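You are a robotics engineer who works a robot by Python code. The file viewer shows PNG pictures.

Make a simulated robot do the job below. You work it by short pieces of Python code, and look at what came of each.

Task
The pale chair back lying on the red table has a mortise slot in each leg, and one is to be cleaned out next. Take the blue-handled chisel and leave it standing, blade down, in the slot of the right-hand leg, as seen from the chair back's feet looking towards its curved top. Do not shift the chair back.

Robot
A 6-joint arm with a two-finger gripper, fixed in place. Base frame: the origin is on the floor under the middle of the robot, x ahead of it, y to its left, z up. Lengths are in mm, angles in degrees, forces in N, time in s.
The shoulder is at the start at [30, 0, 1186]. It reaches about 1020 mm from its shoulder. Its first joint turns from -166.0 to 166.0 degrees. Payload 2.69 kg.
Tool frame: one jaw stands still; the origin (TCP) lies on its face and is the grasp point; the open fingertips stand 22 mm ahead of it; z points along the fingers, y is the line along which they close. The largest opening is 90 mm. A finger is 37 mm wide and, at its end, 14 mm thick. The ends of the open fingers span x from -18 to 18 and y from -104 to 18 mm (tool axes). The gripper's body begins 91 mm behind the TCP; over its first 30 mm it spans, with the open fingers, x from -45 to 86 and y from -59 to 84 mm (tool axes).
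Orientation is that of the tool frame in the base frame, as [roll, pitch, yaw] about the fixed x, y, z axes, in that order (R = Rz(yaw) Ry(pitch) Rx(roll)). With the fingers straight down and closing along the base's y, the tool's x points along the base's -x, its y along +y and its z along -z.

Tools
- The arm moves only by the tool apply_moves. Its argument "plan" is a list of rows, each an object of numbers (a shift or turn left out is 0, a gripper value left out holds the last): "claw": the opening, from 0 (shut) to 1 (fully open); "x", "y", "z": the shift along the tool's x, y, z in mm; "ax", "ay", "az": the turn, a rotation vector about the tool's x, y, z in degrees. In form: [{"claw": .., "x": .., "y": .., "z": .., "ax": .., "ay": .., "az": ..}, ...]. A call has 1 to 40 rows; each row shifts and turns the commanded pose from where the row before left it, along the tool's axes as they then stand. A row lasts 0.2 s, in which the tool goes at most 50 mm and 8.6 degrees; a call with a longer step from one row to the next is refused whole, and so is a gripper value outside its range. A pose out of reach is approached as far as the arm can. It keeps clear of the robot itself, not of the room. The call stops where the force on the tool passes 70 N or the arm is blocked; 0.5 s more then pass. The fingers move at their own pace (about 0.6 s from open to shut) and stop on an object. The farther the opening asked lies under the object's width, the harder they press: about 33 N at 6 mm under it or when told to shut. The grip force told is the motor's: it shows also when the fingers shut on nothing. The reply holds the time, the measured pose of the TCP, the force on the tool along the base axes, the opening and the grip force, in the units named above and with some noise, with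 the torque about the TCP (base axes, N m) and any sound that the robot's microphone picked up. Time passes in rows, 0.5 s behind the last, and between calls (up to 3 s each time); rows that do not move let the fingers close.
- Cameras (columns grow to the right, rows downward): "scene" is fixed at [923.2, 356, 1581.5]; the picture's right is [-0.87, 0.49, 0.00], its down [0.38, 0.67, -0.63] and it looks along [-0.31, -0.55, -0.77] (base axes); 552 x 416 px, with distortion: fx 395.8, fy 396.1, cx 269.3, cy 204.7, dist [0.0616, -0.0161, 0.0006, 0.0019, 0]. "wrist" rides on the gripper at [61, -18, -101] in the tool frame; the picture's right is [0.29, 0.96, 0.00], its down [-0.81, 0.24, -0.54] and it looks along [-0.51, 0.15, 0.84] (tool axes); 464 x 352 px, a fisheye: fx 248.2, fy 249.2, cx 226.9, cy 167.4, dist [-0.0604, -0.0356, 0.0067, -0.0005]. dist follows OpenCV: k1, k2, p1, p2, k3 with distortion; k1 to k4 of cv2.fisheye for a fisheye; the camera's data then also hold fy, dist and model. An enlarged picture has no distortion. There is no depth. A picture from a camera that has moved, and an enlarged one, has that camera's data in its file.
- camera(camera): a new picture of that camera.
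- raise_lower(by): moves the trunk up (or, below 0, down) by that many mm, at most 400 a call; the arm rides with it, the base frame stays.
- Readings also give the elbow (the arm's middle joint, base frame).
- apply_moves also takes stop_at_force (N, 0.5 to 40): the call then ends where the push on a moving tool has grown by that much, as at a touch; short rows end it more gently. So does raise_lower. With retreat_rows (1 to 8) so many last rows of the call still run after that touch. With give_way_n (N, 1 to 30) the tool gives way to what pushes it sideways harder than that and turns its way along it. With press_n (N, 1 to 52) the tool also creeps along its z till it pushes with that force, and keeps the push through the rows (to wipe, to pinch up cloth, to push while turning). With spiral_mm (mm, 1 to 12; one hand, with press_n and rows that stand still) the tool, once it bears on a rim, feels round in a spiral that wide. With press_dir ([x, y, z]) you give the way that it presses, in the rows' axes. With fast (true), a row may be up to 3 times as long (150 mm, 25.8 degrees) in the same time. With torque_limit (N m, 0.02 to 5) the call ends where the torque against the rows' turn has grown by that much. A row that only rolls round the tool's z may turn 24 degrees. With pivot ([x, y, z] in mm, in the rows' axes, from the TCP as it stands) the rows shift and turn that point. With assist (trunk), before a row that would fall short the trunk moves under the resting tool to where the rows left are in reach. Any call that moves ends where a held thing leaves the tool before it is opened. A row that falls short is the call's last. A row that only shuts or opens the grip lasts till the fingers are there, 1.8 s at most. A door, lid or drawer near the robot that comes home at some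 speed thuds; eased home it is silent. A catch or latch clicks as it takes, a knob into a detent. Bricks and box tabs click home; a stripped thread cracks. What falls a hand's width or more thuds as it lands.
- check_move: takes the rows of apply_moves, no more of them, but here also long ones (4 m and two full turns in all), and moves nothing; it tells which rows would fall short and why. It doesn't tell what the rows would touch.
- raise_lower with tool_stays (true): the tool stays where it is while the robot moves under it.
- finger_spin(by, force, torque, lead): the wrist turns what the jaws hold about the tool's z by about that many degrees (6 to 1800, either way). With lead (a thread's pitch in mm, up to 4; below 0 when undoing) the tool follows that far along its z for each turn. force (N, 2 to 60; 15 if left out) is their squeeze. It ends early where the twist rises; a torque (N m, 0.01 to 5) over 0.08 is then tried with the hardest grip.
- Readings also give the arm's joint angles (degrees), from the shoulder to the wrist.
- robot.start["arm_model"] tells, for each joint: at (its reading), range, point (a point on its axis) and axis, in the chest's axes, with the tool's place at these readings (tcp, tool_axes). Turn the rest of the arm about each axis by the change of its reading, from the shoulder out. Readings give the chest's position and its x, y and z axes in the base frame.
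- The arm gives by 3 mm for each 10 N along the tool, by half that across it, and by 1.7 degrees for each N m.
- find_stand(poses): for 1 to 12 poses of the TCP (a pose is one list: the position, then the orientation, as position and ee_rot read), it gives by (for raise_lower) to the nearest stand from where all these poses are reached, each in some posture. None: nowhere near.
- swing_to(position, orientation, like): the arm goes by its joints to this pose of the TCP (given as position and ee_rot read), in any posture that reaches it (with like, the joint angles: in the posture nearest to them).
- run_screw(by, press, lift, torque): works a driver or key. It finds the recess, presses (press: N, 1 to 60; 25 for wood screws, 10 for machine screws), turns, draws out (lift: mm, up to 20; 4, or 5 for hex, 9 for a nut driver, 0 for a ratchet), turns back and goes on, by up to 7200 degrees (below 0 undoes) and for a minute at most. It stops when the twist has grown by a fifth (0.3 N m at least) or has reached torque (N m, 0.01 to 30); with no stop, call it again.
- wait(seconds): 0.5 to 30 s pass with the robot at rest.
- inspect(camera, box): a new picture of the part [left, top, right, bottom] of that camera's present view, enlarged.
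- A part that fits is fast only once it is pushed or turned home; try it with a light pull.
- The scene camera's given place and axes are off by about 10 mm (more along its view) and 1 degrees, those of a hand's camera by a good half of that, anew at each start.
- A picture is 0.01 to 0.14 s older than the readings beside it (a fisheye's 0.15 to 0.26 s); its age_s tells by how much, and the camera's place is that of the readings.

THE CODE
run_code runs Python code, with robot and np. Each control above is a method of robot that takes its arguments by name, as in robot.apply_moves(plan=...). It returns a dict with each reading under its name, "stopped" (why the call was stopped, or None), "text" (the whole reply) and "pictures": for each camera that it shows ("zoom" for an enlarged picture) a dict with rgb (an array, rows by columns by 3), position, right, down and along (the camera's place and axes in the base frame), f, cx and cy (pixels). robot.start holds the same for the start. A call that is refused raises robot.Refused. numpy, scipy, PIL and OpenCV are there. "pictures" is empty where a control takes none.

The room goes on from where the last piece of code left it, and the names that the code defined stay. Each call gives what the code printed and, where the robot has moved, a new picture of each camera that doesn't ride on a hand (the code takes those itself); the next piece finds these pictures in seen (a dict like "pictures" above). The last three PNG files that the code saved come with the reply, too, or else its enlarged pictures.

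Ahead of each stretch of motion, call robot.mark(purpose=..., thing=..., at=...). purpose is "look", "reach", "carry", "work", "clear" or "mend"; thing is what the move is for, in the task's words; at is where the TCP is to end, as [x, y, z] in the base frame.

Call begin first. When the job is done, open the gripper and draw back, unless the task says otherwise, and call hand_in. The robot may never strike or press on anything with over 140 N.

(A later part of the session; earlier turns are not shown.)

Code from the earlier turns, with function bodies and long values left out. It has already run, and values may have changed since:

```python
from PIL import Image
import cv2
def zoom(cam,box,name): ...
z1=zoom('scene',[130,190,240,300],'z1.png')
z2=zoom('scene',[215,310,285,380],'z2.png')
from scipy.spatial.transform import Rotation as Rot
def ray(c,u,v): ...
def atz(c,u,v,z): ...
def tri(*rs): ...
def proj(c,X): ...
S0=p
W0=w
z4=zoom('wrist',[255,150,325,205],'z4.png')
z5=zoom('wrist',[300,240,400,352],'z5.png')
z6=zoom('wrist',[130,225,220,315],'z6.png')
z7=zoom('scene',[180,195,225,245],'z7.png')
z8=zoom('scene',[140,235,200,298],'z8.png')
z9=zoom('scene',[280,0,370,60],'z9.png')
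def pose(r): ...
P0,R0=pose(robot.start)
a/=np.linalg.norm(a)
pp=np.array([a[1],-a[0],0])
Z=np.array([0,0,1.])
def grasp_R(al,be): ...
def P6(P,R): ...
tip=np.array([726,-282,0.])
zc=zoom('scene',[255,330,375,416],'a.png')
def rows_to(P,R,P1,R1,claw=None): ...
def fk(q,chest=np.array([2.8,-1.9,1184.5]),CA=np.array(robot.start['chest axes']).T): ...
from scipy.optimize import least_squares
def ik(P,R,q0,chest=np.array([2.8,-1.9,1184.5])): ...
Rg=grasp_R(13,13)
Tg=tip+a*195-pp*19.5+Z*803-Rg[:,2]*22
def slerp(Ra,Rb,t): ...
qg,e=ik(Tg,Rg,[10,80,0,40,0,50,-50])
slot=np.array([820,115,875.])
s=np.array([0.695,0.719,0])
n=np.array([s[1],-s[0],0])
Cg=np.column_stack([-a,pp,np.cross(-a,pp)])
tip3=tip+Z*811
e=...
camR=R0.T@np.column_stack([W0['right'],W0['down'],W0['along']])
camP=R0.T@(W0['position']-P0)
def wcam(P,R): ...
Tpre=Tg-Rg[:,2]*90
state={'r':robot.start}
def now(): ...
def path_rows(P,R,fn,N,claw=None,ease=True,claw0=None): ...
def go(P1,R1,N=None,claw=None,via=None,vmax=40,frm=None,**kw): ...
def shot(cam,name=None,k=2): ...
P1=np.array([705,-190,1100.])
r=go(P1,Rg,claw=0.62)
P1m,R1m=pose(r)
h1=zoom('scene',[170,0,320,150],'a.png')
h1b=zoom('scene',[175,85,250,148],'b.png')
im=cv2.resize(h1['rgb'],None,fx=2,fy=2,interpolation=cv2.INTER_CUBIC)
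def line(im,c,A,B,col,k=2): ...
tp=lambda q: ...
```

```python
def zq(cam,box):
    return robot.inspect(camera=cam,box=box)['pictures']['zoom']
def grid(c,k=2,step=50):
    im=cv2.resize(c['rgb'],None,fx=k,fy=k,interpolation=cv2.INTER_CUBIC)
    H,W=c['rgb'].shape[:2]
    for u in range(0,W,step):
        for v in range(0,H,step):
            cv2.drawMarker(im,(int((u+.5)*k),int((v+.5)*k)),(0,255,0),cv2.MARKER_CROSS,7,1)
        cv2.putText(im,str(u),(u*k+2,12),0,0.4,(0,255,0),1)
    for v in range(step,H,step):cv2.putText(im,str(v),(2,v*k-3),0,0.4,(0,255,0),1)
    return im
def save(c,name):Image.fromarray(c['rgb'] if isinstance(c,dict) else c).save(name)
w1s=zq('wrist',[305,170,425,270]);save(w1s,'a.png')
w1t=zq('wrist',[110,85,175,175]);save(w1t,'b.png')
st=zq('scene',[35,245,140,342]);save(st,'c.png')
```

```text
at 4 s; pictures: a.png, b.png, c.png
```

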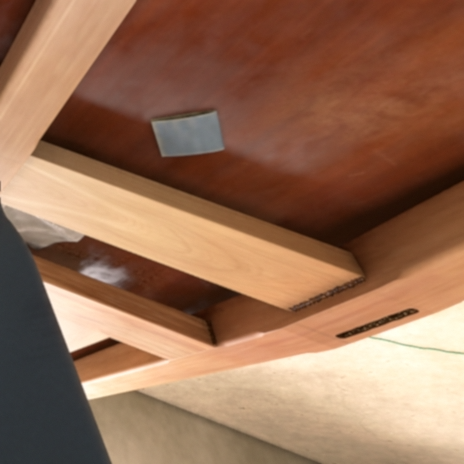

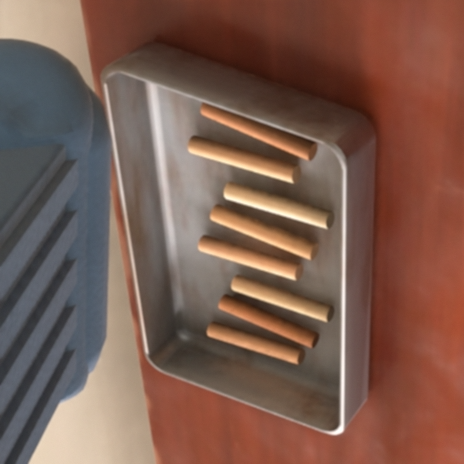

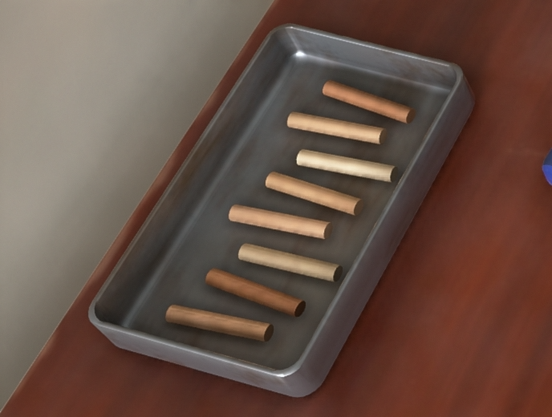

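```python
sf=zq('scene',[270,165,330,215]);save(sf,'a.png')
sc=zq('scene',[105,168,165,213]);save(sc,'b.png')
w1f=zq('wrist',[20,80,140,260]);save(w1f,'c.png')
```

```text
at 4 s; pictures: a.png, b.png, c.png
```

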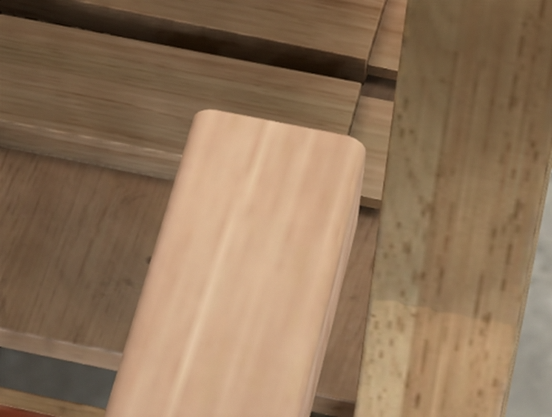

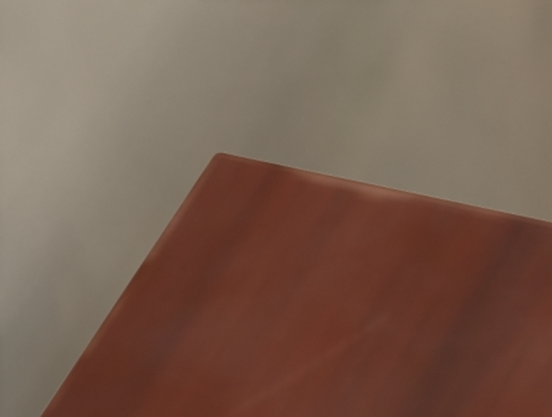

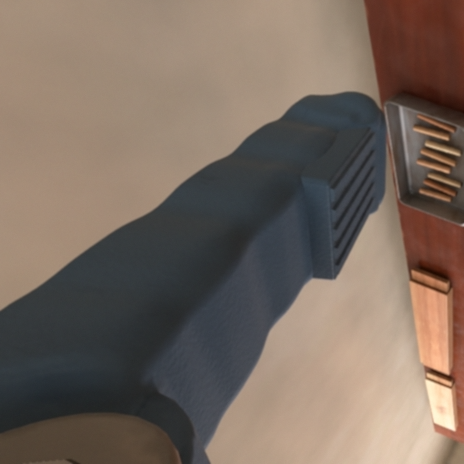

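```python
w1b=zq('wrist',[195,0,260,70]);save(w1b,'a.png')
w1h=zq('wrist',[168,70,240,142]);save(w1h,'b.png')
w1x=zq('wrist',[215,110,265,160]);save(w1x,'c.png')
```

```text
at 4 s; pictures: a.png, b.png, c.png
```

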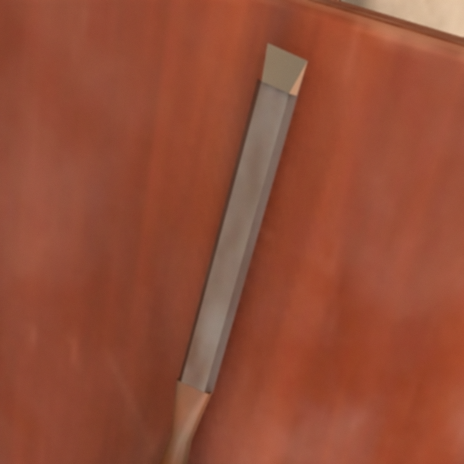

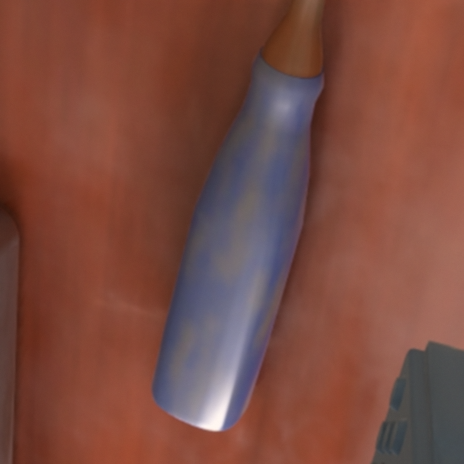

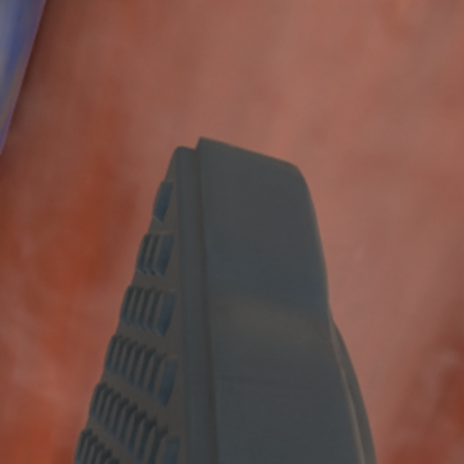

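```python
def is_scene(c): return abs(c['position'][2]-1581.5)<.1
def corr(c,x):
    x=x[:6] if is_scene(c) else x[6:12]
    A=np.column_stack([c['right'],c['down'],c['along']])
    A2=A@Rot.from_rotvec(x[:3],degrees=True).as_matrix()
    d=dict(c);d.update(position=c['position']+A@x[3:6],right=A2[:,0],down=A2[:,1],along=A2[:,2]);return d
obs={'tipL':[(z7,322,51),(w1b,267,43)],'tipR':[(z7,357,62),(w1b,307,61)],
'shL':[(z7,181,272),(w1b,178,381)],'shR':[(z7,217,294),(w1b,211,394)],
'corner':[(sc,217,152),(z6,140,156)],'footO':[(sf,198,109),(z4,108,271)],'footI':[(sf,365,139),(z4,279,198)],
'scrL':[(zc,351,34),(w1s,151,121)],'scrR':[(zc,523,83),(w1s,224,149)],
'rail':[(z2,423,118),(w1s,31,154)],
'd2':[(st,337,128),(w1t,244,160)],'d3':[(st,347,166),(w1t,278,206)],'d5':[(st,280,222),(w1t,250,258)],'d6':[(st,290,263),(w1t,282,299)],'d8':[(st,219,323),(w1t,256,344)],
'slotL':[(S0,1229/2.5-.3,968/2.5-.3),(w1s,418,310),(z5,266,16)]}
hobs=[(z9,P0,R0,(-1,0),246,337.5),(z9,P0,R0,(-1,1),256.5,346),(z9,P0,R0,(1,1),323.5,326),
(h1b,P1m,R1m,(-1,0),316,360),(h1b,P1m,R1m,(-1,1),344,374),(w1x,P1m,R1m,(1,1),300,166),(w1x,P1m,R1m,(1,0),190,138)]
def rres(c,x,u,v,X):
    cc=corr(c,x);o,d=ray(cc,u,v);e=(X-o)-d*((X-o)@d);return e
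def BA():
    names=list(obs);X0=[tri(*[ray(c,u,v) for c,u,v in obs[k]])[0] for k in names]
    sig=np.array([.8,.8,.8,7,7,12,.5,.5,.5,4,4,5])
    def f(x):
        r=list(x[:12]/sig)+[(x[12]-0.7)/1,(x[13]-8)/2,(x[14]-22)/1]
        for i,k in enumerate(names):
            X=x[15+3*i:18+3*i]
            for c,u,v in obs[k]:
                dist=np.linalg.norm(X-c['position']);r+=list(rres(c,x,u,v,X)/np.hypot(0.6,1.2*dist/c['f']))
        for c,P,R,(sx,oy),u,v in hobs:
            r+=list(rres(c,x,u,v,P+R@np.array([18.3*sx,x[12+oy],x[14]]))/0.8)
        return np.array(r)
    sol=least_squares(f,np.r_[np.zeros(12),0.7,8,22,np.ravel(X0)],loss='soft_l1')
    cov=np.linalg.inv(sol.jac.T@sol.jac);sd=np.sqrt(np.diag(cov))
    x=sol.x;print('cal',x[:15].round(2),'cost',round(sol.cost,1))
    pts={}
    for i,k in enumerate(names):
        X=x[15+3*i:18+3*i];pts[k]=X
        print(k,X.round(1),sd[15+3*i:18+3*i].round(1),[round(float(np.linalg.norm(rres(c,x,u,v,X))),1) for c,u,v in obs[k]])
    print([round(float(np.linalg.norm(rres(c,x,u,v,P+R@np.array([18.3*sx,x[12+oy],x[14]])))),1) for c,P,R,(sx,oy),u,v in hobs])
    return x[:15],pts
cal,pts=BA()
cr=lambda c,u,v:ray(corr(c,cal),u,v)
for nm,o1,o2 in [('padtop-x',(176,139),(334,279)),('padtop+x',(212,100),(330,184)),('padbot-x',(138,226),(375,205)),('tip-x',(124,258),(380,208))]:
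    X,e=tri(cr(h1b,*o1),cr(w1f,*o2));print(nm,(R1m.T@(X-P1m)).round(1),e)
```

```text
cal [-2.100e-01  5.500e-01  1.000e-02  6.900e-01 -4.700e+00 -6.420e+00
 -3.800e-01 -3.300e-01  4.400e-01  2.830e+00 -6.240e+00  7.640e+00
  4.300e-01  8.350e+00  2.185e+01] cost 13.8
tipL [ 732.4 -278.   807.6] [2.3 2.4 5.4] [0.1, 0.1]
tipR [ 724.8 -268.7  807.6] [2.3 2.3 5.4] [0.2, 0.2]
shL [ 803.2 -218.6  812.2] [2.6 1.7 4.6] [0.1, 0.1]
shR [ 796.8 -209.3  808.2] [2.5 1.7 4.6] [0.2, 0.3]
corner [ 889.3 -446.3  794.1] [4.1 3.  4. ] [0.1, 0.3]
footO [ 517.6 -225.8  829.2] [1.6 1.9 2.2] [0.2, 0.2]
footI [ 479.3 -188.8  829.8] [1.4 1.9 2.3] [0.4, 0.4]
scrL [656.5 154.5 801.6] [2.4 3.1 4.3] [0.2, 0.6]
scrR [605.  209.1 802.1] [2.8 3.5 4.6] [0.3, 1.2]
rail [765.1 112.2 857.8] [2.  2.9 3.5] [0.5, 5.4]
d2 [1020.1 -202.9  803.7] [4.5 2.2 4.8] [0.0, 0.0]
d3 [1021.6 -178.7  804. ] [4.4 2.2 4.8] [0.1, 0.1]
d5 [1058.7 -164.4  803.9] [4.7 2.3 4.9] [0.0, 0.0]
d6 [1059.9 -140.1  804.2] [4.7 2.3 4.8] [0.1, 0.1]
d8 [1096.6 -125.6  804.7] [5.  2.5 4.9] [0.1, 0.1]
slotL [502.3 376.2 873.3] [3.8 4.9 4.9] [0.5, 0.2, 0.7]
[1.4, 1.2, 2.6, 0.4, 0.7, 0.4, 0.5]
padtop-x [-12.  -53.9 -22.6] [0.5, 0.5]
padtop+x [ 14.  -54.1 -22.6] [1.2, 1.2]
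padbot-x [-11.6 -59.    9. ] [1.6, 1.6]
tip-x [-17.5 -59.8  16.5] [0.9, 0.9]
at 4 s; pictures: none, as the robot has not moved
```

```python
r=robot.raise_lower(by=-140);state['r']=r;print(r['text'])
P2m,R2m=pose(r)
W2=shot('wrist','a.png')
h2=zq('scene',[175,30,320,180]);save(h2,'b.png')
```

```text
time_s: 6.3
position: [703.0, -190.2, 963.9]
ee_rot: [-166.7, 12.7, -136.3]
force: [-0.4, 0.1, 0.2]
ft_torque: [0.02, 0.02, -0.03]
width: 55.7
gripper_force: 0.0
joint angles: [17.3, 37.4, 0.0, 82.6, 6.6, 42.2, -63.7]
elbow: [297.8, -82.1, 1344.5]
trunk travel left (down, up): [-114.0, 426.0]
chest position: [3.2, -0.3, 1045.4]
chest axes: [[1.0, 0.0, -0.0035], [0.0, 1.0, 0.0009], [0.0035, -0.0009, 1.0]]
at 6 s; pictures: scene, a.png, b.png
```

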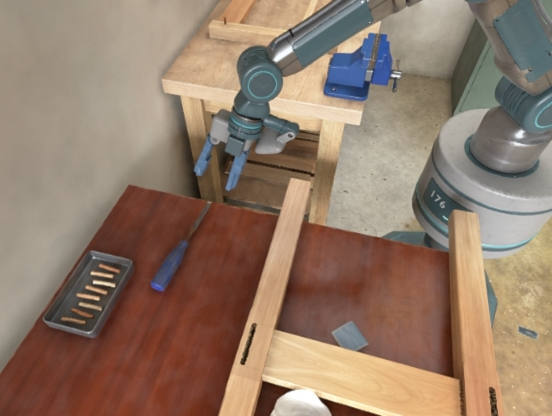

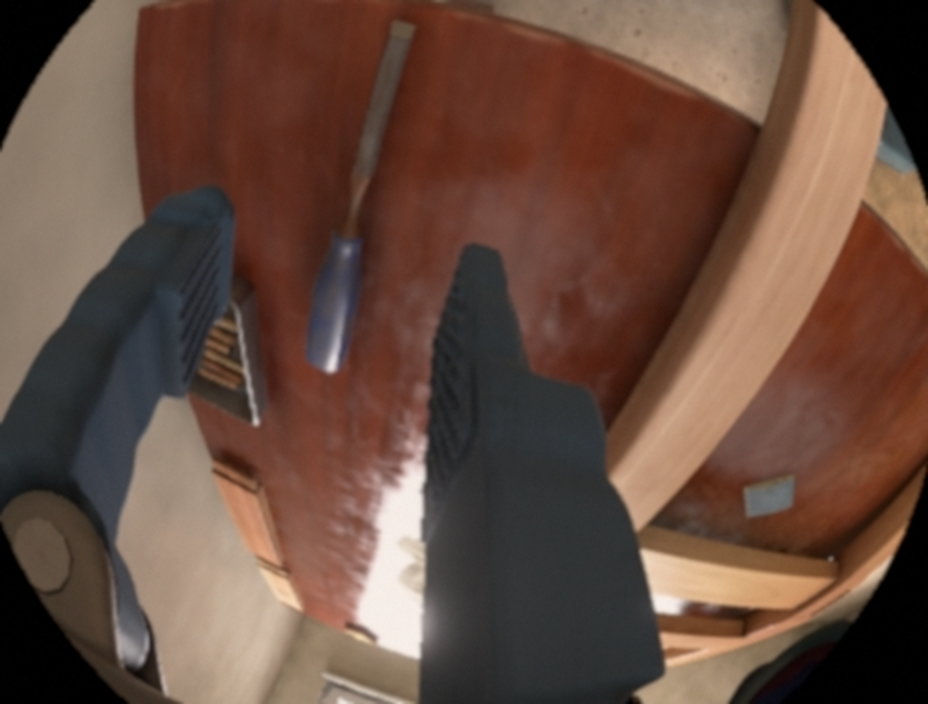

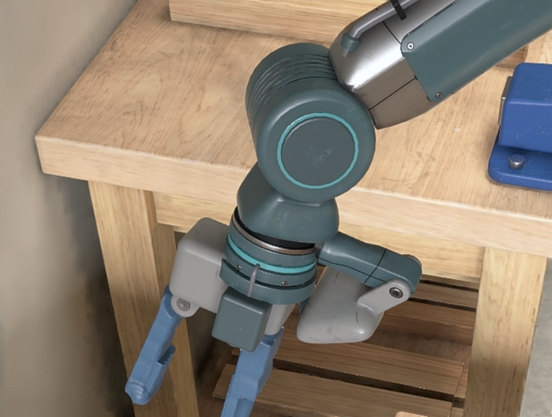

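```python
w2b=zq('wrist',[150,0,240,100]);save(w2b,'a.png')
w2h=zq('wrist',[130,108,210,195]);save(w2h,'b.png')
h2b=zq('scene',[185,135,260,198]);save(h2b,'c.png')
```

```text
at 6 s; pictures: a.png, b.png, c.png
```

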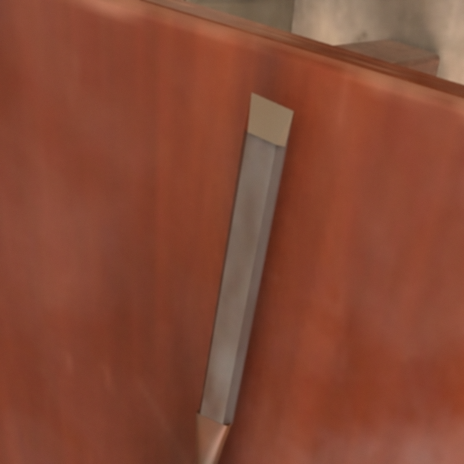

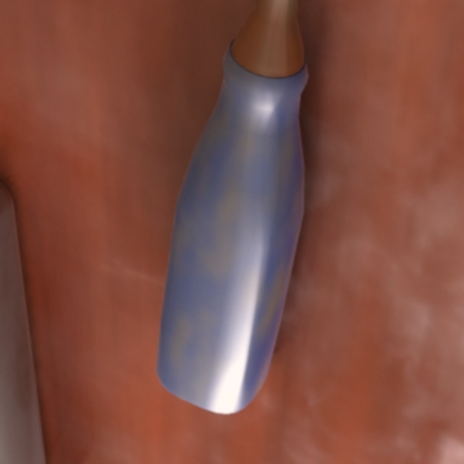

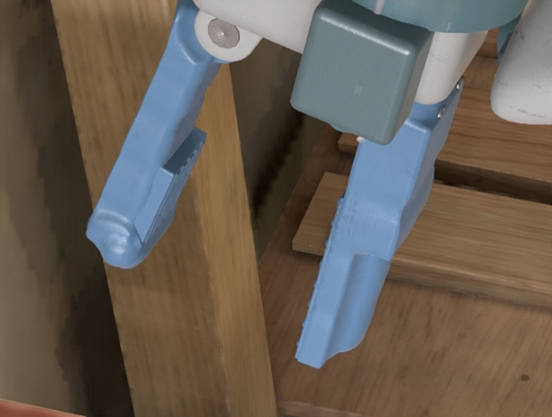

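```python
w2s=zq('wrist',[345,225,425,310]);save(w2s,'a.png')
w2t=zq('wrist',[85,135,145,220]);save(w2t,'b.png')
sl=zq('scene',[430,360,520,416]);save(sl,'c.png')
```

```text
at 6 s; pictures: a.png, b.png, c.png
```

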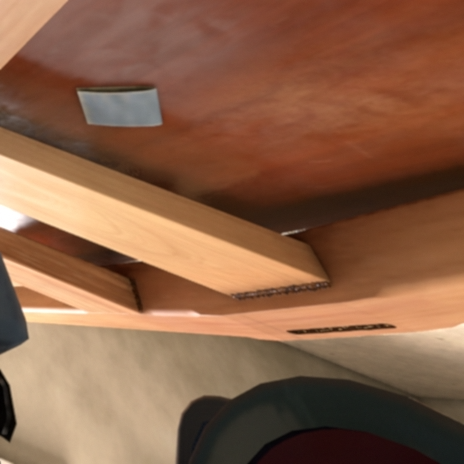

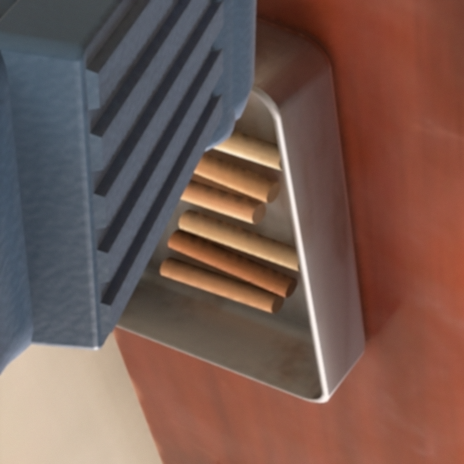

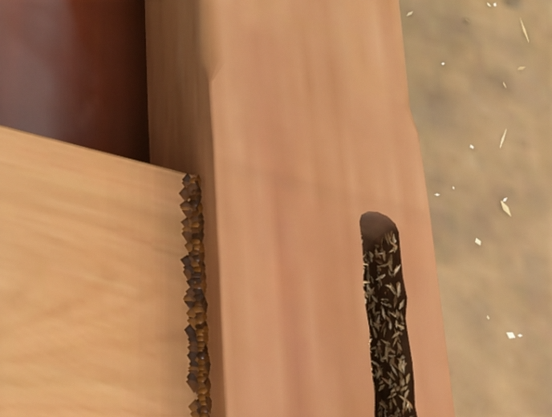

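```python
np.set_printoptions(suppress=True)
obs['tipL'].append((w2b,251,92));obs['tipR'].append((w2b,294,111))
obs['shL'].append((w2b,197,414));obs['shR'].append((w2b,231,426))
obs['scrL'].append((w2s,77,89));obs['scrR'].append((w2s,162,124))
obs['d8'].append((w2t,221,286))
obs['slotL']=[(sl,373,211),(w1s,418,310),(z5,266,16),(w2s,395,325)]
obs['railL']=[(sl,196,175),(w1s,364,277),(w2s,329,283)]
del obs['rail']
hobs+=[(h2b,P2m,R2m,(-1,0),295,357),(h2b,P2m,R2m,(-1,1),319,368)]
cal,pts=BA()
tipc=(pts['tipL']+pts['tipR'])/2;shc=(pts['shL']+pts['shR'])/2
print(tipc,shc,np.degrees(np.arctan2(*(shc-tipc)[[1,0]])))
fer,e=tri(cr(z8,369,50),cr(w1h,292,62),cr(w2h,267,56));print('ferrule',fer,e)
a=fer-tipc;a[2]=0;a/=np.linalg.norm(a);pp=np.array([a[1],-a[0],0]);print(a,(fer-tipc)@a)
sil={'z8':(z8,[(344,43),(330,68),(300,92),(272,122),(240,170),(200,232),(160,297),(394,75),(375,100),(362,148),(343,192),(310,243),(272,305),(243,355)]),
'w1h':(w1h,[(257,60),(242,108),(213,165),(192,220),(175,290),(154,380),(324,85),(311,130),(309,180),(301,230),(278,310),(248,405)]),
'w2h':(w2h,[(225,57),(218,100),(192,160),(175,215),(166,285),(158,365),(308,72),(300,115),(304,170),(303,215),(287,295),(265,378)])}
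for k,(c,L) in sil.items():
    print(k)
    for u,v in L:
        o,d=cr(c,u,v);m=np.cross(a,d);m/=np.linalg.norm(m)
        if m@pp<0:m=-m
        t=np.linalg.lstsq(np.column_stack([a,-d,m]),o-fer,rcond=None)[0]
        print('  g',round(t[0]+(fer-tipc)@a),'off',round(t[2],1),'normal angle',round(np.degrees(np.arctan2(m[2],m@pp))))
```

```text
cal [ -0.33   0.19   0.35   4.62  -4.79 -14.39  -0.08  -0.76   0.01   3.68
  -4.79   4.18   0.3    8.51  21.92] cost 17.1
tipL [ 734.8 -283.5  801.8] [1.3 1.5 2.2] [0.1, 0.5, 0.4]
tipR [ 727.  -273.8  801.7] [1.3 1.4 2.2] [0.4, 0.6, 0.4]
shL [ 807.  -222.4  808.1] [1.4 1.3 1.8] [0.1, 0.2, 0.3]
shR [ 800.4 -212.8  804.2] [1.4 1.2 1.8] [0.3, 0.1, 0.2]
corner [ 894.1 -450.   793.9] [2.2 2.6 2.2] [0.2, 0.5]
footO [ 518.7 -226.8  826. ] [1.1 1.4 1.7] [0.4, 0.4]
footI [ 479.9 -189.5  826.2] [1.1 1.4 1.7] [0.6, 0.6]
scrL [657.7 155.9 793.8] [1.5 1.6 2.2] [0.2, 1.1, 1.1]
scrR [605.6 211.3 794.3] [1.7 1.7 2.4] [0.0, 0.5, 0.6]
d2 [1026.9 -206.3  802. ] [2.3 1.8 2.1] [0.2, 0.2]
d3 [1028.5 -181.7  802.2] [2.3 1.8 2.1] [0.3, 0.3]
d5 [1066.  -167.3  802.3] [2.4 1.9 2.1] [0.2, 0.2]
d6 [1067.2 -142.6  802.6] [2.4 1.9 2.1] [0.2, 0.2]
d8 [1104.8 -128.5  802.3] [2.4 1.9 1.9] [0.1, 0.9, 0.7]
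slotL [500.7 380.8 864.5] [2.4 2.  2.7] [0.1, 0.7, 1.1, 1.0]
railL [529.2 349.6 851.6] [2.3 2.  2.6] [0.3, 1.5, 0.7]
[2.3, 1.9, 1.9, 1.4, 0.8, 0.5, 0.6, 0.4, 0.9]
[ 730.91626439 -278.63714342  801.74469506] [ 803.69804347 -217.56551122  806.15477634] 40.00021629926299
ferrule [ 836.8 -191.7  805.3] [0.8, 0.8, 0.3]
[0.77286508 0.63457038 0.        ] 137.00157799852073
z8
  g 140 off 9.6 normal angle 26
  g 151 off 9.2 normal angle 26
  g 164 off 13.6 normal angle 26
  g 179 off 16.3 normal angle 26
  g 200 off 16.9 normal angle 26
  g 226 off 17.2 normal angle 26
  g 252 off 17.0 normal angle 26
  g 141 off -11.5 normal angle 25
  g 153 off -10.3 normal angle 25
  g 171 off -15.0 normal angle 24
  g 189 off -17.2 normal angle 24
  g 211 off -16.4 normal angle 24
  g 236 off -16.1 normal angle 24
  g 256 off -16.4 normal angle 24
w1h
  g 140 off 8.7 normal angle 14
  g 155 off 9.5 normal angle 14
  g 175 off 13.7 normal angle 15
  g 195 off 15.9 normal angle 15
  g 221 off 16.0 normal angle 15
  g 259 off 15.9 normal angle 15
  g 140 off -11.1 normal angle 11
  g 155 off -11.1 normal angle 11
  g 170 off -14.7 normal angle 11
  g 187 off -16.7 normal angle 11
  g 217 off -17.1 normal angle 10
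  g 258 off -16.7 normal angle 11
w2h
  g 139 off 9.7 normal angle 22
  g 153 off 9.9 normal angle 22
  g 174 off 14.2 normal angle 23
  g 195 off 16.8 normal angle 24
  g 223 off 16.9 normal angle 24
  g 260 off 16.4 normal angle 24
  g 138 off -10.5 normal angle 18
  g 152 off -10.7 normal angle 18
  g 170 off -14.6 normal angle 17
  g 186 off -16.9 normal angle 16
  g 219 off -17.4 normal angle 16
  g 258 off -16.4 normal angle 16
at 6 s; pictures: none, as the robot has not moved
```

```python
AX0=np.array([730.7,-278.4,807.])
sA=atz(corr(z2,cal),304,76,866);sB=atz(corr(z2,cal),230,328,866);print(sA,sB,np.linalg.norm(sB-sA))
s=(sB-sA)/np.linalg.norm(sB-sA);n=np.array([s[1],-s[0],0]);slot=(sA+sB)/2;print(s,slot)
for zz in (840,860,880):print('rag',[(np.array([(X-slot)@n,(X-slot)@s])).round() for X in [atz(corr(zc,cal),u,v,zz) for u,v in ((102,338),(225,291),(350,410))]])
def grasp_T(al,be,g,clear=0.0,ztab=792.5):
    R=grasp_R(al,be)
    best=None
    for zc_ in np.arange(0,20,0.1):
        T=AX0+a*g-R@np.array([12,-16.2-clear,zc_])
        low=min((T+R@np.array(q))[2] for q in ((18.3,0,22),(18.3,8.5,22),(8,14,22)))
        if low>=ztab+0.7:return T,R,zc_
ch=np.array(r['chest position'])
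for al,be in [(16,8),(18,6),(18,8),(20,5),(20,7),(22,4),(22,6),(25,3),(25,5)]:
    T,R,zc_=grasp_T(al,be,192,1.5)
    Wc=T-R[:,2]*238
    Cg=np.column_stack([-a,pp,np.cross(-a,pp)]);Cf=np.column_stack([-Z,-s,np.cross(-Z,-s)]);M=Cf@Cg.T
    Rf=M@R;Tf=slot-Z*30+M@(T-AX0)
    rel=lambda q:(lambda X:np.array([X@n,X@s,X[2]]).round())(Tf+Rf@np.array(q)-slot)
    print(al,be,T.round(1),'zc',round(zc_,1),'wr',np.hypot(Wc[0]-31,Wc[1]).round(1),robot.check_move(plan=[rows_to(P2m,R2m,T-R[:,2]*60,R),rows_to(T-R[:,2]*60,R,T,R)])['text'][:110])
    print('     wrist',rel((0,0,-238)),np.linalg.norm(Tf-238*Rf[:,2]-[31,0,1046]).round(),'bracket',rel((86,70,-125)),'cam',rel((75,-18,-115)))
```

```text
[796.72286627  87.13802741 866.        ] [852.23547657 143.73831931 866.        ] 79.27952412983109
[0.70021372 0.7139333  0.        ] [824.47917142 115.43817336 866.        ]
rag [array([-72.,  72.]), array([-114.,   44.]), array([-167.,   73.])]
rag [array([-73.,  76.]), array([-113.,   49.]), array([-165.,   77.])]
rag [array([-74.,  81.]), array([-113.,   54.]), array([-163.,   82.])]
16 8 [ 872.7 -136.3  820.4] zc 13.2 wr 785.9 every row is in reach
     wrist [-240.   52.  104.] 736.0 bracket [-99. 102.  53.] cam [-105.   14.   66.]
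18 6 [ 872.8 -136.9  820.6] zc 12.4 wr 787.4 would fall short: row 2 (row 2: the arm is stretched; short by 7.0 mm and 0.0 degrees; no clear posture reache
     wrist [-239.   43.   96.] 729.0 bracket [-98.  98.  49.] cam [-101.   10.   63.]
18 8 [ 872.2 -136.6  820.7] zc 13.3 wr 780.7 every row is in reach
     wrist [-238.   51.   96.] 737.0 bracket [-95. 102.  49.] cam [-102.   14.   62.]
20 5 [ 872.6 -137.3  820.8] zc 12.0 wr 785.8 every row is in reach
     wrist [-237.   38.   88.] 727.0 bracket [-95.  96.  46.] cam [-97.   8.  59.]
20 7 [ 872.  -137.1  821. ] zc 13.0 wr 779.0 every row is in reach
     wrist [-236.   47.   87.] 735.0 bracket [-93. 100.  45.] cam [-98.  12.  59.]
22 4 [ 872.4 -137.8  821.1] zc 11.7 wr 784.3 every row is in reach
     wrist [-234.   34.   80.] 725.0 bracket [-93.  94.  42.] cam [-94.   6.  56.]
22 6 [ 871.8 -137.6  821.2] zc 12.6 wr 777.5 every row is in reach
     wrist [-234.   42.   79.] 732.0 bracket [-90.  98.  42.] cam [-94.  10.  56.]
25 3 [ 872.1 -138.4  821.4] zc 11.3 wr 780.5 every row is in reach
     wrist [-230.   30.   68.] 724.0 bracket [-88.  92.  37.] cam [-88.   4.  52.]
25 5 [ 871.4 -138.2  821.5] zc 12.2 wr 773.8 every row is in reach
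     wrist [-229.   38.   67.] 732.0 bracket [-85.  95.  37.] cam [-88.   7.  51.]
at 6 s; pictures: scene
```

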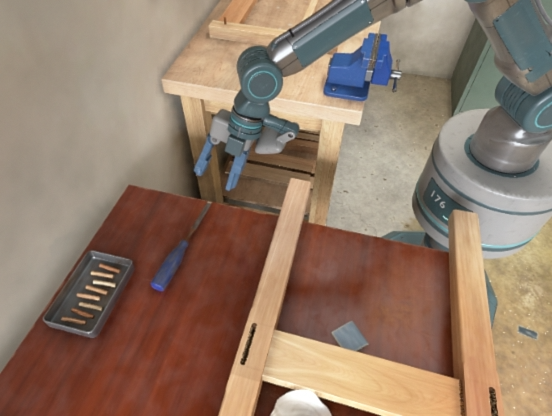

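```python
X=atz(corr(z1,cal),86,295,795);print('tray',(X-AX0)@a,(X-AX0)@pp)
Tg,Rg,zc_=grasp_T(23,5,193,2.0);print(Tg,zc_)
Tpre=Tg-Rg[:,2]*48
r=go(Tpre,Rg,claw=0.52,via=(P2m+Tpre)/2+np.array([35,8,22]),N=8)
P3m,R3m=pose(r);print('err',P3m-Tpre,Rot.from_matrix(Rg.T@R3m).as_rotvec(degrees=True))
W3=shot('wrist','a.png')
h3=zq('scene',[120,200,220,300]);save(h3,'b.png')
w3h=zq('wrist',[115,30,285,215]);save(w3h,'c.png')
```

```text
tray 232.99192686377864 78.34392846669412
[ 872.33023491 -136.8584494   821.27212189] 12.200000000000001
time_s: 8.3
position: [856.5, -146.8, 865.1]
ee_rot: [-174.6, 22.9, -138.4]
force: [0.1, -1.1, -0.4]
ft_torque: [0.05, -0.01, 0.05]
width: 47.0
gripper_force: 0.0
joint angles: [14.4, 68.0, 0.0, 39.5, 19.0, 55.9, -63.3]
elbow: [406.9, -95.1, 1162.1]
joints allow a turn about the tool's z of: [230.0, -110.0]
trunk travel left (down, up): [-114.0, 426.0]
chest position: [4.2, -0.8, 1045.8]
chest axes: [[1.0, 0.0, -0.0045], [0.0, 1.0, 0.0011], [0.0045, -0.0011, 1.0]]
err [ 1.10859565 -1.01635696 -0.18822051] [-0.06557864 -0.00064657 -0.08613612]
at 8 s; pictures: scene, a.png, b.png, c.png
```

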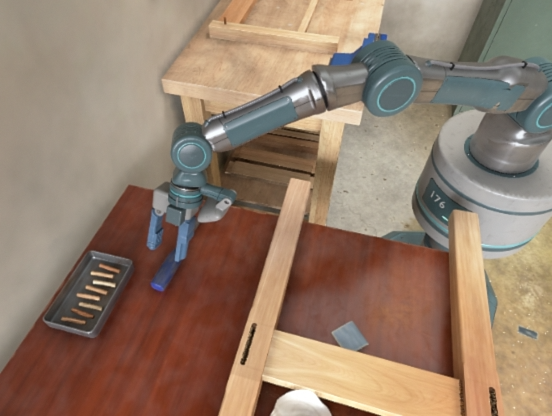

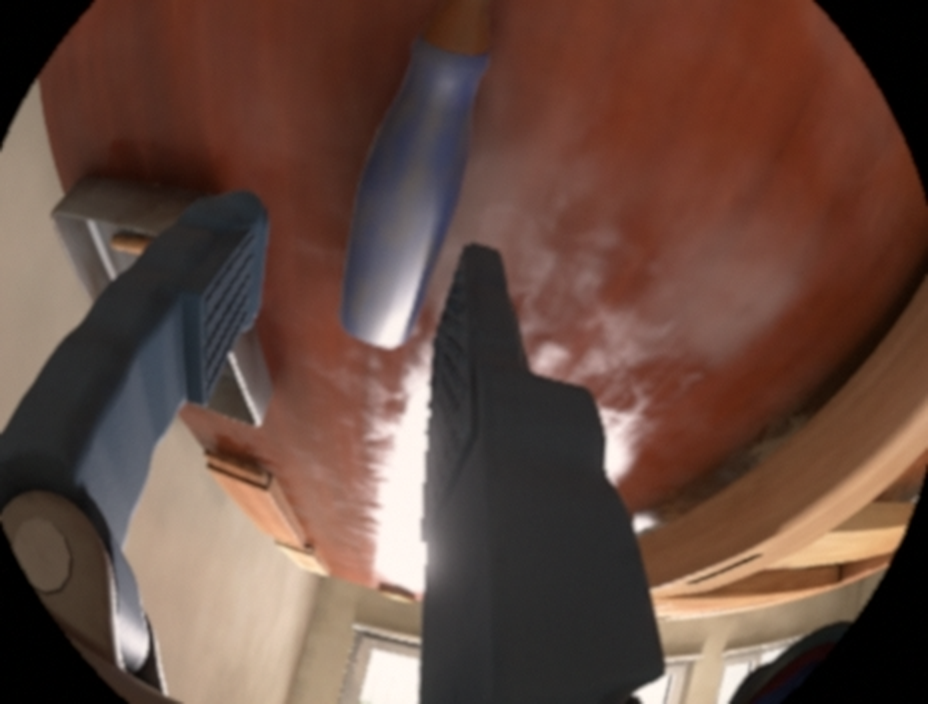

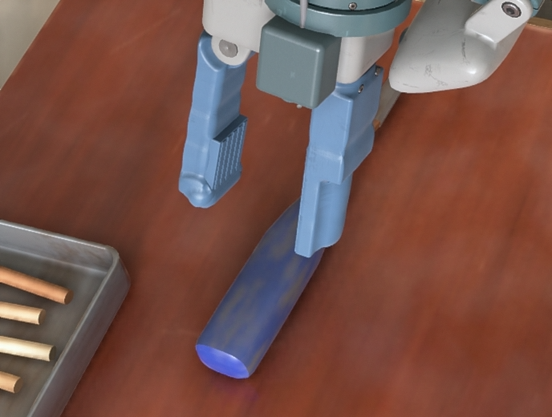

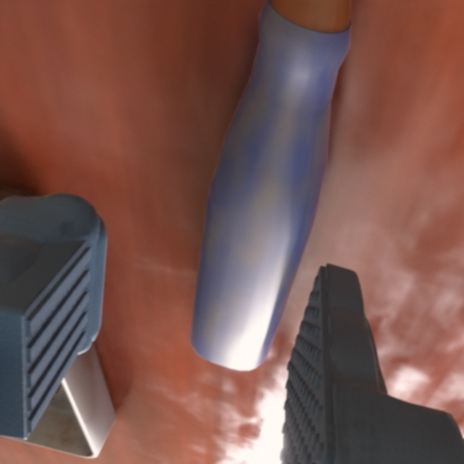

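```python
hobs+=[(h3,P3m,R3m,(-1,0),294.5,252),(h3,P3m,R3m,(-1,1),309,257.5)]
w3s=zq('wrist',[335,262,392,305]);save(w3s,'a.png')
w3f=zq('wrist',[190,0,260,60]);save(w3f,'b.png')
def silo(c,L,org):
    for u,v in L:
        o,d=cr(c,u,v);m=np.cross(a,d);m/=np.linalg.norm(m)
        if m@pp<0:m=-m
        t=np.linalg.lstsq(np.column_stack([a,-d,m]),o-org,rcond=None)[0]
        print('  g',round(t[0]),'off',round(t[2],1),'normal angle',round(np.degrees(np.arctan2(m[2],m@pp))))
L3=[(260,15),(249,80),(226,135),(209,190),(200,260),(192,338),(350,42),(333,95),(328,160),(317,205),(293,280),(268,352)]
silo(w3h,L3,AX0)
```

```text
g 136 off 9.9 normal angle 11
  g 150 off 10.0 normal angle 11
  g 165 off 13.6 normal angle 13
  g 184 off 16.3 normal angle 14
  g 213 off 16.5 normal angle 14
  g 260 off 16.1 normal angle 14
  g 135 off -10.3 normal angle 1
  g 147 off -10.2 normal angle 1
  g 164 off -14.0 normal angle 0
  g 179 off -15.1 normal angle -1
  g 212 off -15.7 normal angle -1
  g 257 off -15.8 normal angle -1
at 8 s; pictures: a.png, b.png
```

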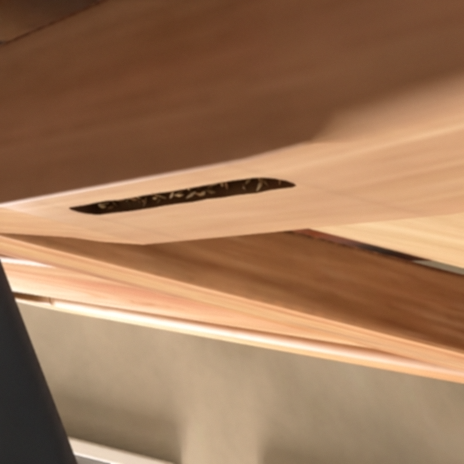

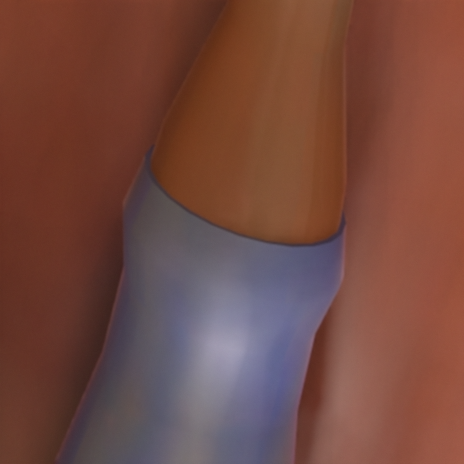

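```python
obs['slotA']=[(z2,302,76),(w3s,295,185)];obs['slotB']=[(z2,228,327),(w3s,70,208)]
obs['fer']=[(w3f,247,183),(w2h,268,52),(w1h,292,61),(z8,370,49)]
cal,pts=BA()
silo(w3h,L3,AX0);silo(*sil['z8'],AX0)
```

```text
cal [-0.04  0.54  0.58 -1.72 -1.02 -7.59  0.29 -0.84  0.36  3.14 -4.34  5.87
  0.38  8.67 22.54] cost 31.9
tipL [ 733.4 -283.5  803.9] [1.1 1.2 2.1] [0.1, 0.3, 0.2]
tipR [ 725.7 -273.9  803.7] [1.1 1.2 2.1] [0.4, 0.3, 0.2]
shL [ 805.4 -223.6  809.4] [1.1 1.1 1.8] [0.1, 0.1, 0.2]
shR [ 798.9 -214.   805.5] [1.1 1.1 1.8] [0.3, 0.1, 0.2]
corner [ 889.9 -454.   791.2] [1.6 2.6 2.3] [0.5, 1.6]
footO [ 517.6 -228.8  824.8] [1.  1.3 1.6] [0.3, 0.3]
footI [ 479.3 -191.3  825.1] [1.  1.3 1.7] [0.5, 0.5]
scrL [660.  152.5 794.7] [1.4 1.3 2.2] [0.1, 1.5, 1.0]
scrR [608.8 207.9 795.4] [1.5 1.4 2.2] [0.1, 0.7, 0.6]
d2 [1023.6 -209.2  802.3] [1.6 1.6 2.1] [0.3, 0.3]
d3 [1025.3 -184.9  802.3] [1.6 1.6 2.1] [0.4, 0.3]
d5 [1062.6 -170.8  802.3] [1.7 1.6 2.1] [0.2, 0.2]
d6 [1064.  -146.3  802.5] [1.6 1.6 2.1] [0.3, 0.3]
d8 [1101.4 -132.7  801.6] [1.7 1.6 1.9] [0.2, 1.1, 0.8]
slotL [506.1 376.9 864.7] [2.1 1.5 2.5] [0.1, 1.4, 1.8, 0.8]
railL [534.2 345.7 852.2] [2.  1.5 2.4] [0.3, 1.1, 1.4]
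slotA [796.8  83.8 867.1] [2.2 1.4 1.5] [1.5, 2.3]
slotB [854.1 139.7 868.6] [1.3 1.5 1.5] [0.4, 0.5]
fer [ 834.3 -194.2  805.8] [1.2 1.  1.8] [1.1, 0.1, 1.2, 0.9]
[2.8, 2.2, 1.9, 1.7, 1.4, 1.3, 1.3, 1.0, 0.7, 1.4, 1.4]
  g 136 off 10.0 normal angle 11
  g 150 off 10.1 normal angle 11
  g 166 off 13.7 normal angle 13
  g 184 off 16.4 normal angle 14
  g 212 off 16.8 normal angle 14
  g 258 off 16.6 normal angle 14
  g 136 off -10.1 normal angle 1
  g 148 off -9.9 normal angle 1
  g 164 off -13.6 normal angle 0
  g 179 off -14.7 normal angle -1
  g 211 off -15.1 normal angle -1
  g 256 off -14.8 normal angle -1
  g 138 off 9.8 normal angle 26
  g 149 off 9.4 normal angle 26
  g 162 off 13.8 normal angle 26
  g 177 off 16.6 normal angle 26
  g 198 off 17.2 normal angle 26
  g 224 off 17.6 normal angle 26
  g 250 off 17.5 normal angle 26
  g 139 off -11.1 normal angle 24
  g 151 off -9.9 normal angle 25
  g 169 off -14.5 normal angle 24
  g 187 off -16.6 normal angle 24
  g 208 off -15.7 normal angle 24
  g 234 off -15.3 normal angle 24
  g 253 off -15.5 normal angle 24
at 8 s; pictures: none, as the robot has not moved
```

```python
def chain(P,R,wps,claw=None):
    rows=[]
    for Pn,Rn in wps:
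        rows.append(rows_to(P,R,np.array(Pn,float),Rn,claw));P,R=np.array(Pn,float),Rn
    return rows
def run(rows,**kw):
    r=robot.apply_moves(plan=rows,**kw);state['r']=r;print(r['text']);return r
Pc,Rc=state['cmd']
T1=Tg+Z*3
wps=[(Pc+(T1-Pc)*t,Rg) for t in (0.3,0.6,0.85,0.94,1)]+[(T1-Z*k,Rg) for k in (1,2,3,3.8,4.6,5.4,6.2)]
rows=chain(Pc,Rc,wps)
print(robot.check_move(plan=rows)['text'])
r=run(rows,stop_at_force=2.5)
P4m,R4m=pose(r);print('rel Tg',P4m-Tg,(P4m-Tg)@pp)
W4=shot('wrist','a.png')
h4=zq('scene',[135,225,215,300]);save(h4,'b.png')
w4h=zq('wrist',[110,50,260,200]);save(w4h,'c.png')
```

```text
every row is in reach
time_s: 10.9
position: [871.6, -138.1, 827.2]
ee_rot: [-174.4, 22.9, -138.3]
force: [0.8, -0.7, 2.5]
ft_torque: [-0.05, -0.01, 0.01]
width: 47.0
gripper_force: 0.1
joint angles: [13.5, 75.6, 0.0, 29.7, 18.2, 57.6, -61.5]
elbow: [422.5, -93.2, 1107.7]
joints allow a turn about the tool's z of: [230.0, -110.0]
trunk travel left (down, up): [-115.0, 425.0]
chest position: [3.9, -0.7, 1045.8]
chest axes: [[1.0, 0.0, -0.0042], [0.0, 1.0, 0.001], [0.0042, -0.001, 1.0]]
stopped in row 6: the force on the tool changed by as much as was asked; the commanded pose now lies on the row's line, as far along as the tool got
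rel Tg [-0.73023491 -1.2415506   5.92787811] 0.49616566512619226
at 11 s; pictures: scene, a.png, b.png, c.png
```

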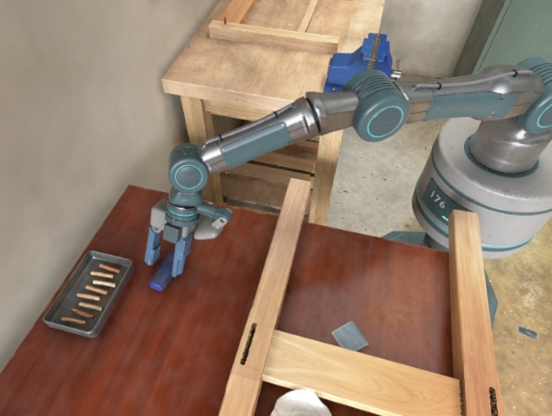

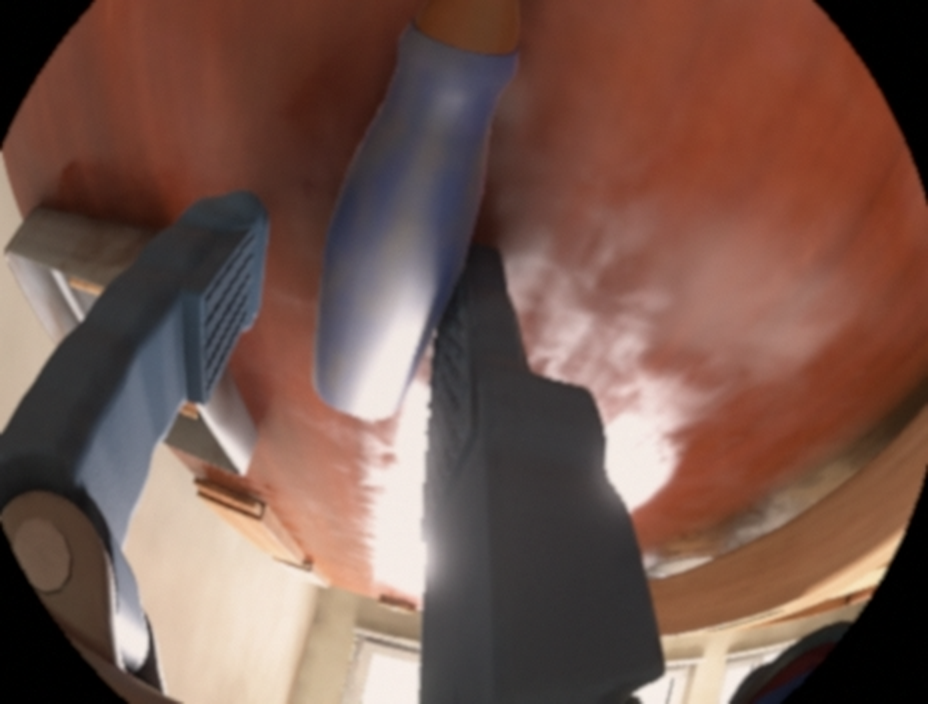

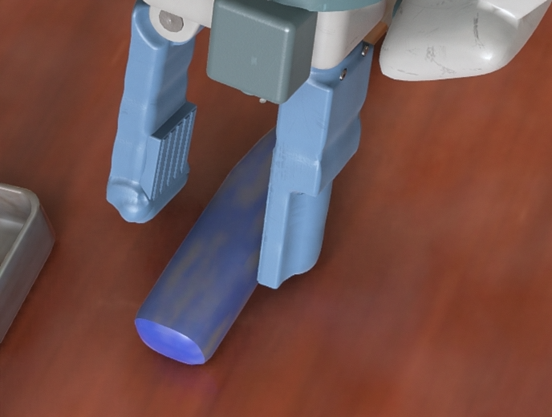

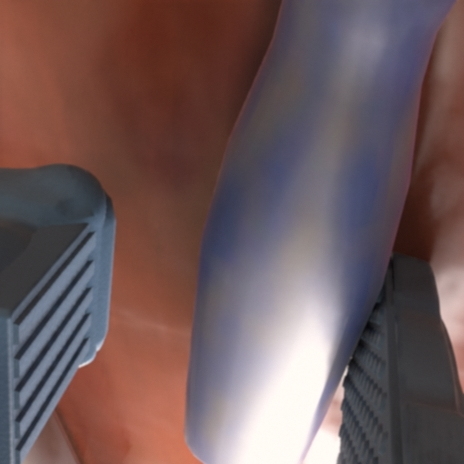

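```python
w4f=zq('wrist',[190,0,275,70]);save(w4f,'a.png')
h4b=zq('scene',[140,245,195,297]);save(h4b,'b.png')
w4b=zq('wrist',[145,150,230,220]);save(w4b,'c.png')
silo(w4h,[(281,5),(255,75),(225,155),(203,238),(193,330),(186,430),(432,45),(417,130),(408,190),(390,262),(350,365),(318,430)],AX0)
print([(P4m+R4m@np.array(q)).round(1) for q in ((18.3,0,22),(18.3,8.5,22),(18.3,14,22),(18.3,-47,17),(18.3,-61,22))])
```

```text
g 146 off 8.6 normal angle 13
  g 156 off 10.8 normal angle 14
  g 170 off 13.9 normal angle 16
  g 187 off 16.4 normal angle 18
  g 214 off 17.5 normal angle 19
  g 258 off 18.3 normal angle 19
  g 145 off -10.9 normal angle -1
  g 157 off -12.8 normal angle -2
  g 167 off -14.7 normal angle -4
  g 182 off -16.3 normal angle -5
  g 214 off -16.6 normal angle -5
  g 246 off -15.3 normal angle -4
[array([ 866.8, -145.2,  799.9]), array([ 861.4, -138.7,  799.1]), array([ 857.9, -134.5,  798.7]), array([ 894.8, -182.3,  808.7]), array([ 905.5, -192.1,  805.4])]
at 11 s; pictures: a.png, b.png, c.png
```

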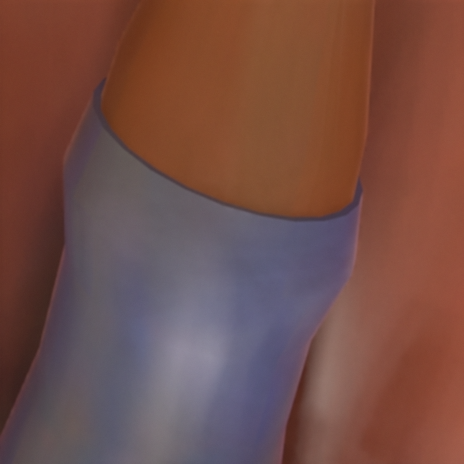

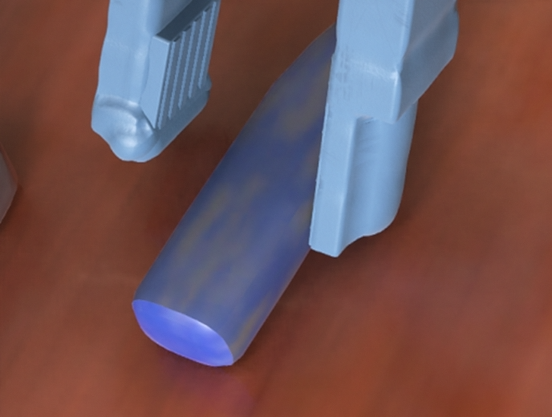

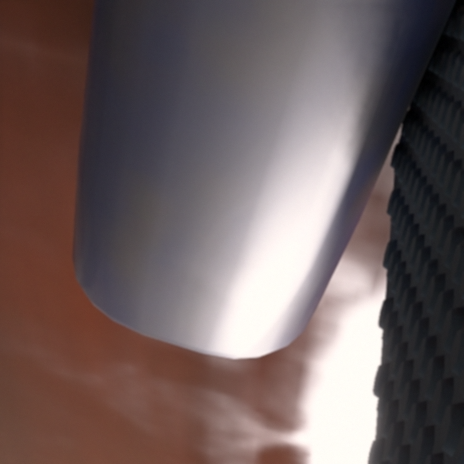

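```python
rings={'w4':(w4f,(97,86),(361,186)),'w3':(w3f,(148,155),(345,215)),'w2':(w2h,(231,42),(305,62)),'w1':(w1h,(260,52),(324,70)),'s':(z8,(347,39),(394,60))}
bulge={'w4':(w4f,(63,160),(353,268)),'w3':(w3f,(122,205),(343,280)),'w2':(w2h,(224,58),(309,75)),'w1':(w1h,(254,65),(325,86))}
for nm,D in (('ring',rings),('bulge',bulge)):
  for zz in (803,807,811,815):
    out=[]
    for k,(c,l,r_) in D.items():
        org=AX0.copy();org[2]=zz;offs=[];gs=[]
        for u,v in (l,r_):
            o,d=cr(c,u,v);m=np.cross(a,d);m/=np.linalg.norm(m)
            if m@pp<0:m=-m
            t=np.linalg.lstsq(np.column_stack([a,-d,m]),o-org,rcond=None)[0];offs.append(t[2]);gs.append(t[0])
        out.append(f"{k}: d{offs[0]-offs[1]:.1f} c{np.mean(offs):.1f} g{np.mean(gs):.1f}")
    print(nm,zz,' | '.join(out))
obs['fer'].append((w4f,229,136))
hobs+=[(h4b,P4m,R4m,(-1,0),308,247),(h4b,P4m,R4m,(-1,1),336,257)]
cal,pts=BA()
print('fer in tool',R4m.T@(pts['fer']-P4m))
```

```text
ring 803 w4: d19.2 c-1.2 g134.0 | w3: d18.3 c0.3 g133.4 | w2: d18.1 c1.4 g134.9 | w1: d18.4 c0.7 g135.8 | s: d18.1 c2.3 g133.1
ring 807 w4: d18.3 c-1.6 g132.6 | w3: d17.7 c-0.1 g131.9 | w2: d17.8 c-0.0 g132.2 | w1: d18.2 c-0.2 g134.0 | s: d18.0 c0.6 g134.8
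ring 811 w4: d17.5 c-2.0 g131.2 | w3: d17.1 c-0.5 g130.4 | w2: d17.5 c-1.4 g129.5 | w1: d18.0 c-1.1 g132.2 | s: d17.9 c-1.1 g136.6
ring 815 w4: d16.6 c-2.4 g129.9 | w3: d16.6 c-0.9 g128.9 | w2: d17.3 c-2.8 g126.8 | w1: d17.8 c-2.0 g130.3 | s: d17.8 c-2.8 g138.3
bulge 803 w4: d22.2 c-1.1 g138.9 | w3: d21.4 c0.4 g138.2 | w2: d20.7 c1.2 g139.2 | w1: d20.6 c0.3 g140.1
bulge 807 w4: d21.2 c-1.5 g137.3 | w3: d20.7 c-0.1 g136.5 | w2: d20.4 c-0.2 g136.4 | w1: d20.4 c-0.6 g138.2
bulge 811 w4: d20.2 c-1.9 g135.7 | w3: d20.0 c-0.5 g134.9 | w2: d20.1 c-1.6 g133.7 | w1: d20.2 c-1.5 g136.3
bulge 815 w4: d19.1 c-2.3 g134.1 | w3: d19.4 c-0.9 g133.3 | w2: d19.8 c-3.0 g130.9 | w1: d20.0 c-2.4 g134.5
cal [ 0.01  0.71  0.54 -4.08 -0.97 -4.97  0.29 -0.76  0.45  3.05 -4.28  6.02
  0.45  8.67 22.32] cost 36.1
tipL [ 732.5 -282.8  805.2] [1.  1.2 2. ] [0.0, 0.3, 0.3]
tipR [ 724.8 -273.3  805.1] [1.  1.1 2. ] [0.3, 0.3, 0.2]
shL [ 804.2 -223.3  810.4] [1.1 1.1 1.7] [0.2, 0.2, 0.3]
shR [ 797.8 -213.8  806.6] [1.1 1.  1.7] [0.3, 0.2, 0.2]
corner [ 888.  -453.3  791.6] [1.5 2.4 2.2] [0.4, 1.4]
footO [ 517.1 -228.7  825.7] [1.  1.2 1.6] [0.4, 0.4]
footI [ 478.9 -191.3  826.1] [1.  1.2 1.6] [0.6, 0.6]
scrL [659.7 151.5 796.1] [1.3 1.2 2.2] [0.2, 1.8, 1.2]
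scrR [608.7 206.7 797. ] [1.4 1.2 2.2] [0.0, 1.0, 0.8]
d2 [1021.5 -208.9  803.2] [1.5 1.5 2.1] [0.3, 0.3]
d3 [1023.2 -184.7  803.3] [1.5 1.4 2. ] [0.4, 0.3]
d5 [1060.4 -170.7  803.2] [1.6 1.5 2. ] [0.2, 0.2]
d6 [1061.8 -146.3  803.4] [1.6 1.5 2. ] [0.3, 0.3]
d8 [1099.1 -132.9  802.2] [1.6 1.5 1.9] [0.2, 1.4, 1.0]
slotL [506.6 375.2 866.3] [1.9 1.4 2.5] [0.1, 1.9, 2.2, 0.9]
railL [534.7 344.1 853.9] [1.8 1.3 2.4] [0.3, 0.6, 1.3]
slotA [796.3  82.7 867.7] [2.  1.3 1.5] [1.3, 1.8]
slotB [853.5 138.4 869.2] [1.4 1.3 1.5] [0.6, 0.9]
fer [ 832.9 -193.8  807. ] [1.1 1.  1.7] [0.7, 0.4, 1.1, 1.1, 1.1]
[2.7, 2.1, 1.9, 1.8, 1.4, 1.2, 1.2, 1.5, 1.2, 1.8, 1.8, 0.9, 0.7]
fer in tool [ 68.56227679 -16.44920736  -5.44051892]
at 11 s; pictures: none, as the robot has not moved
```

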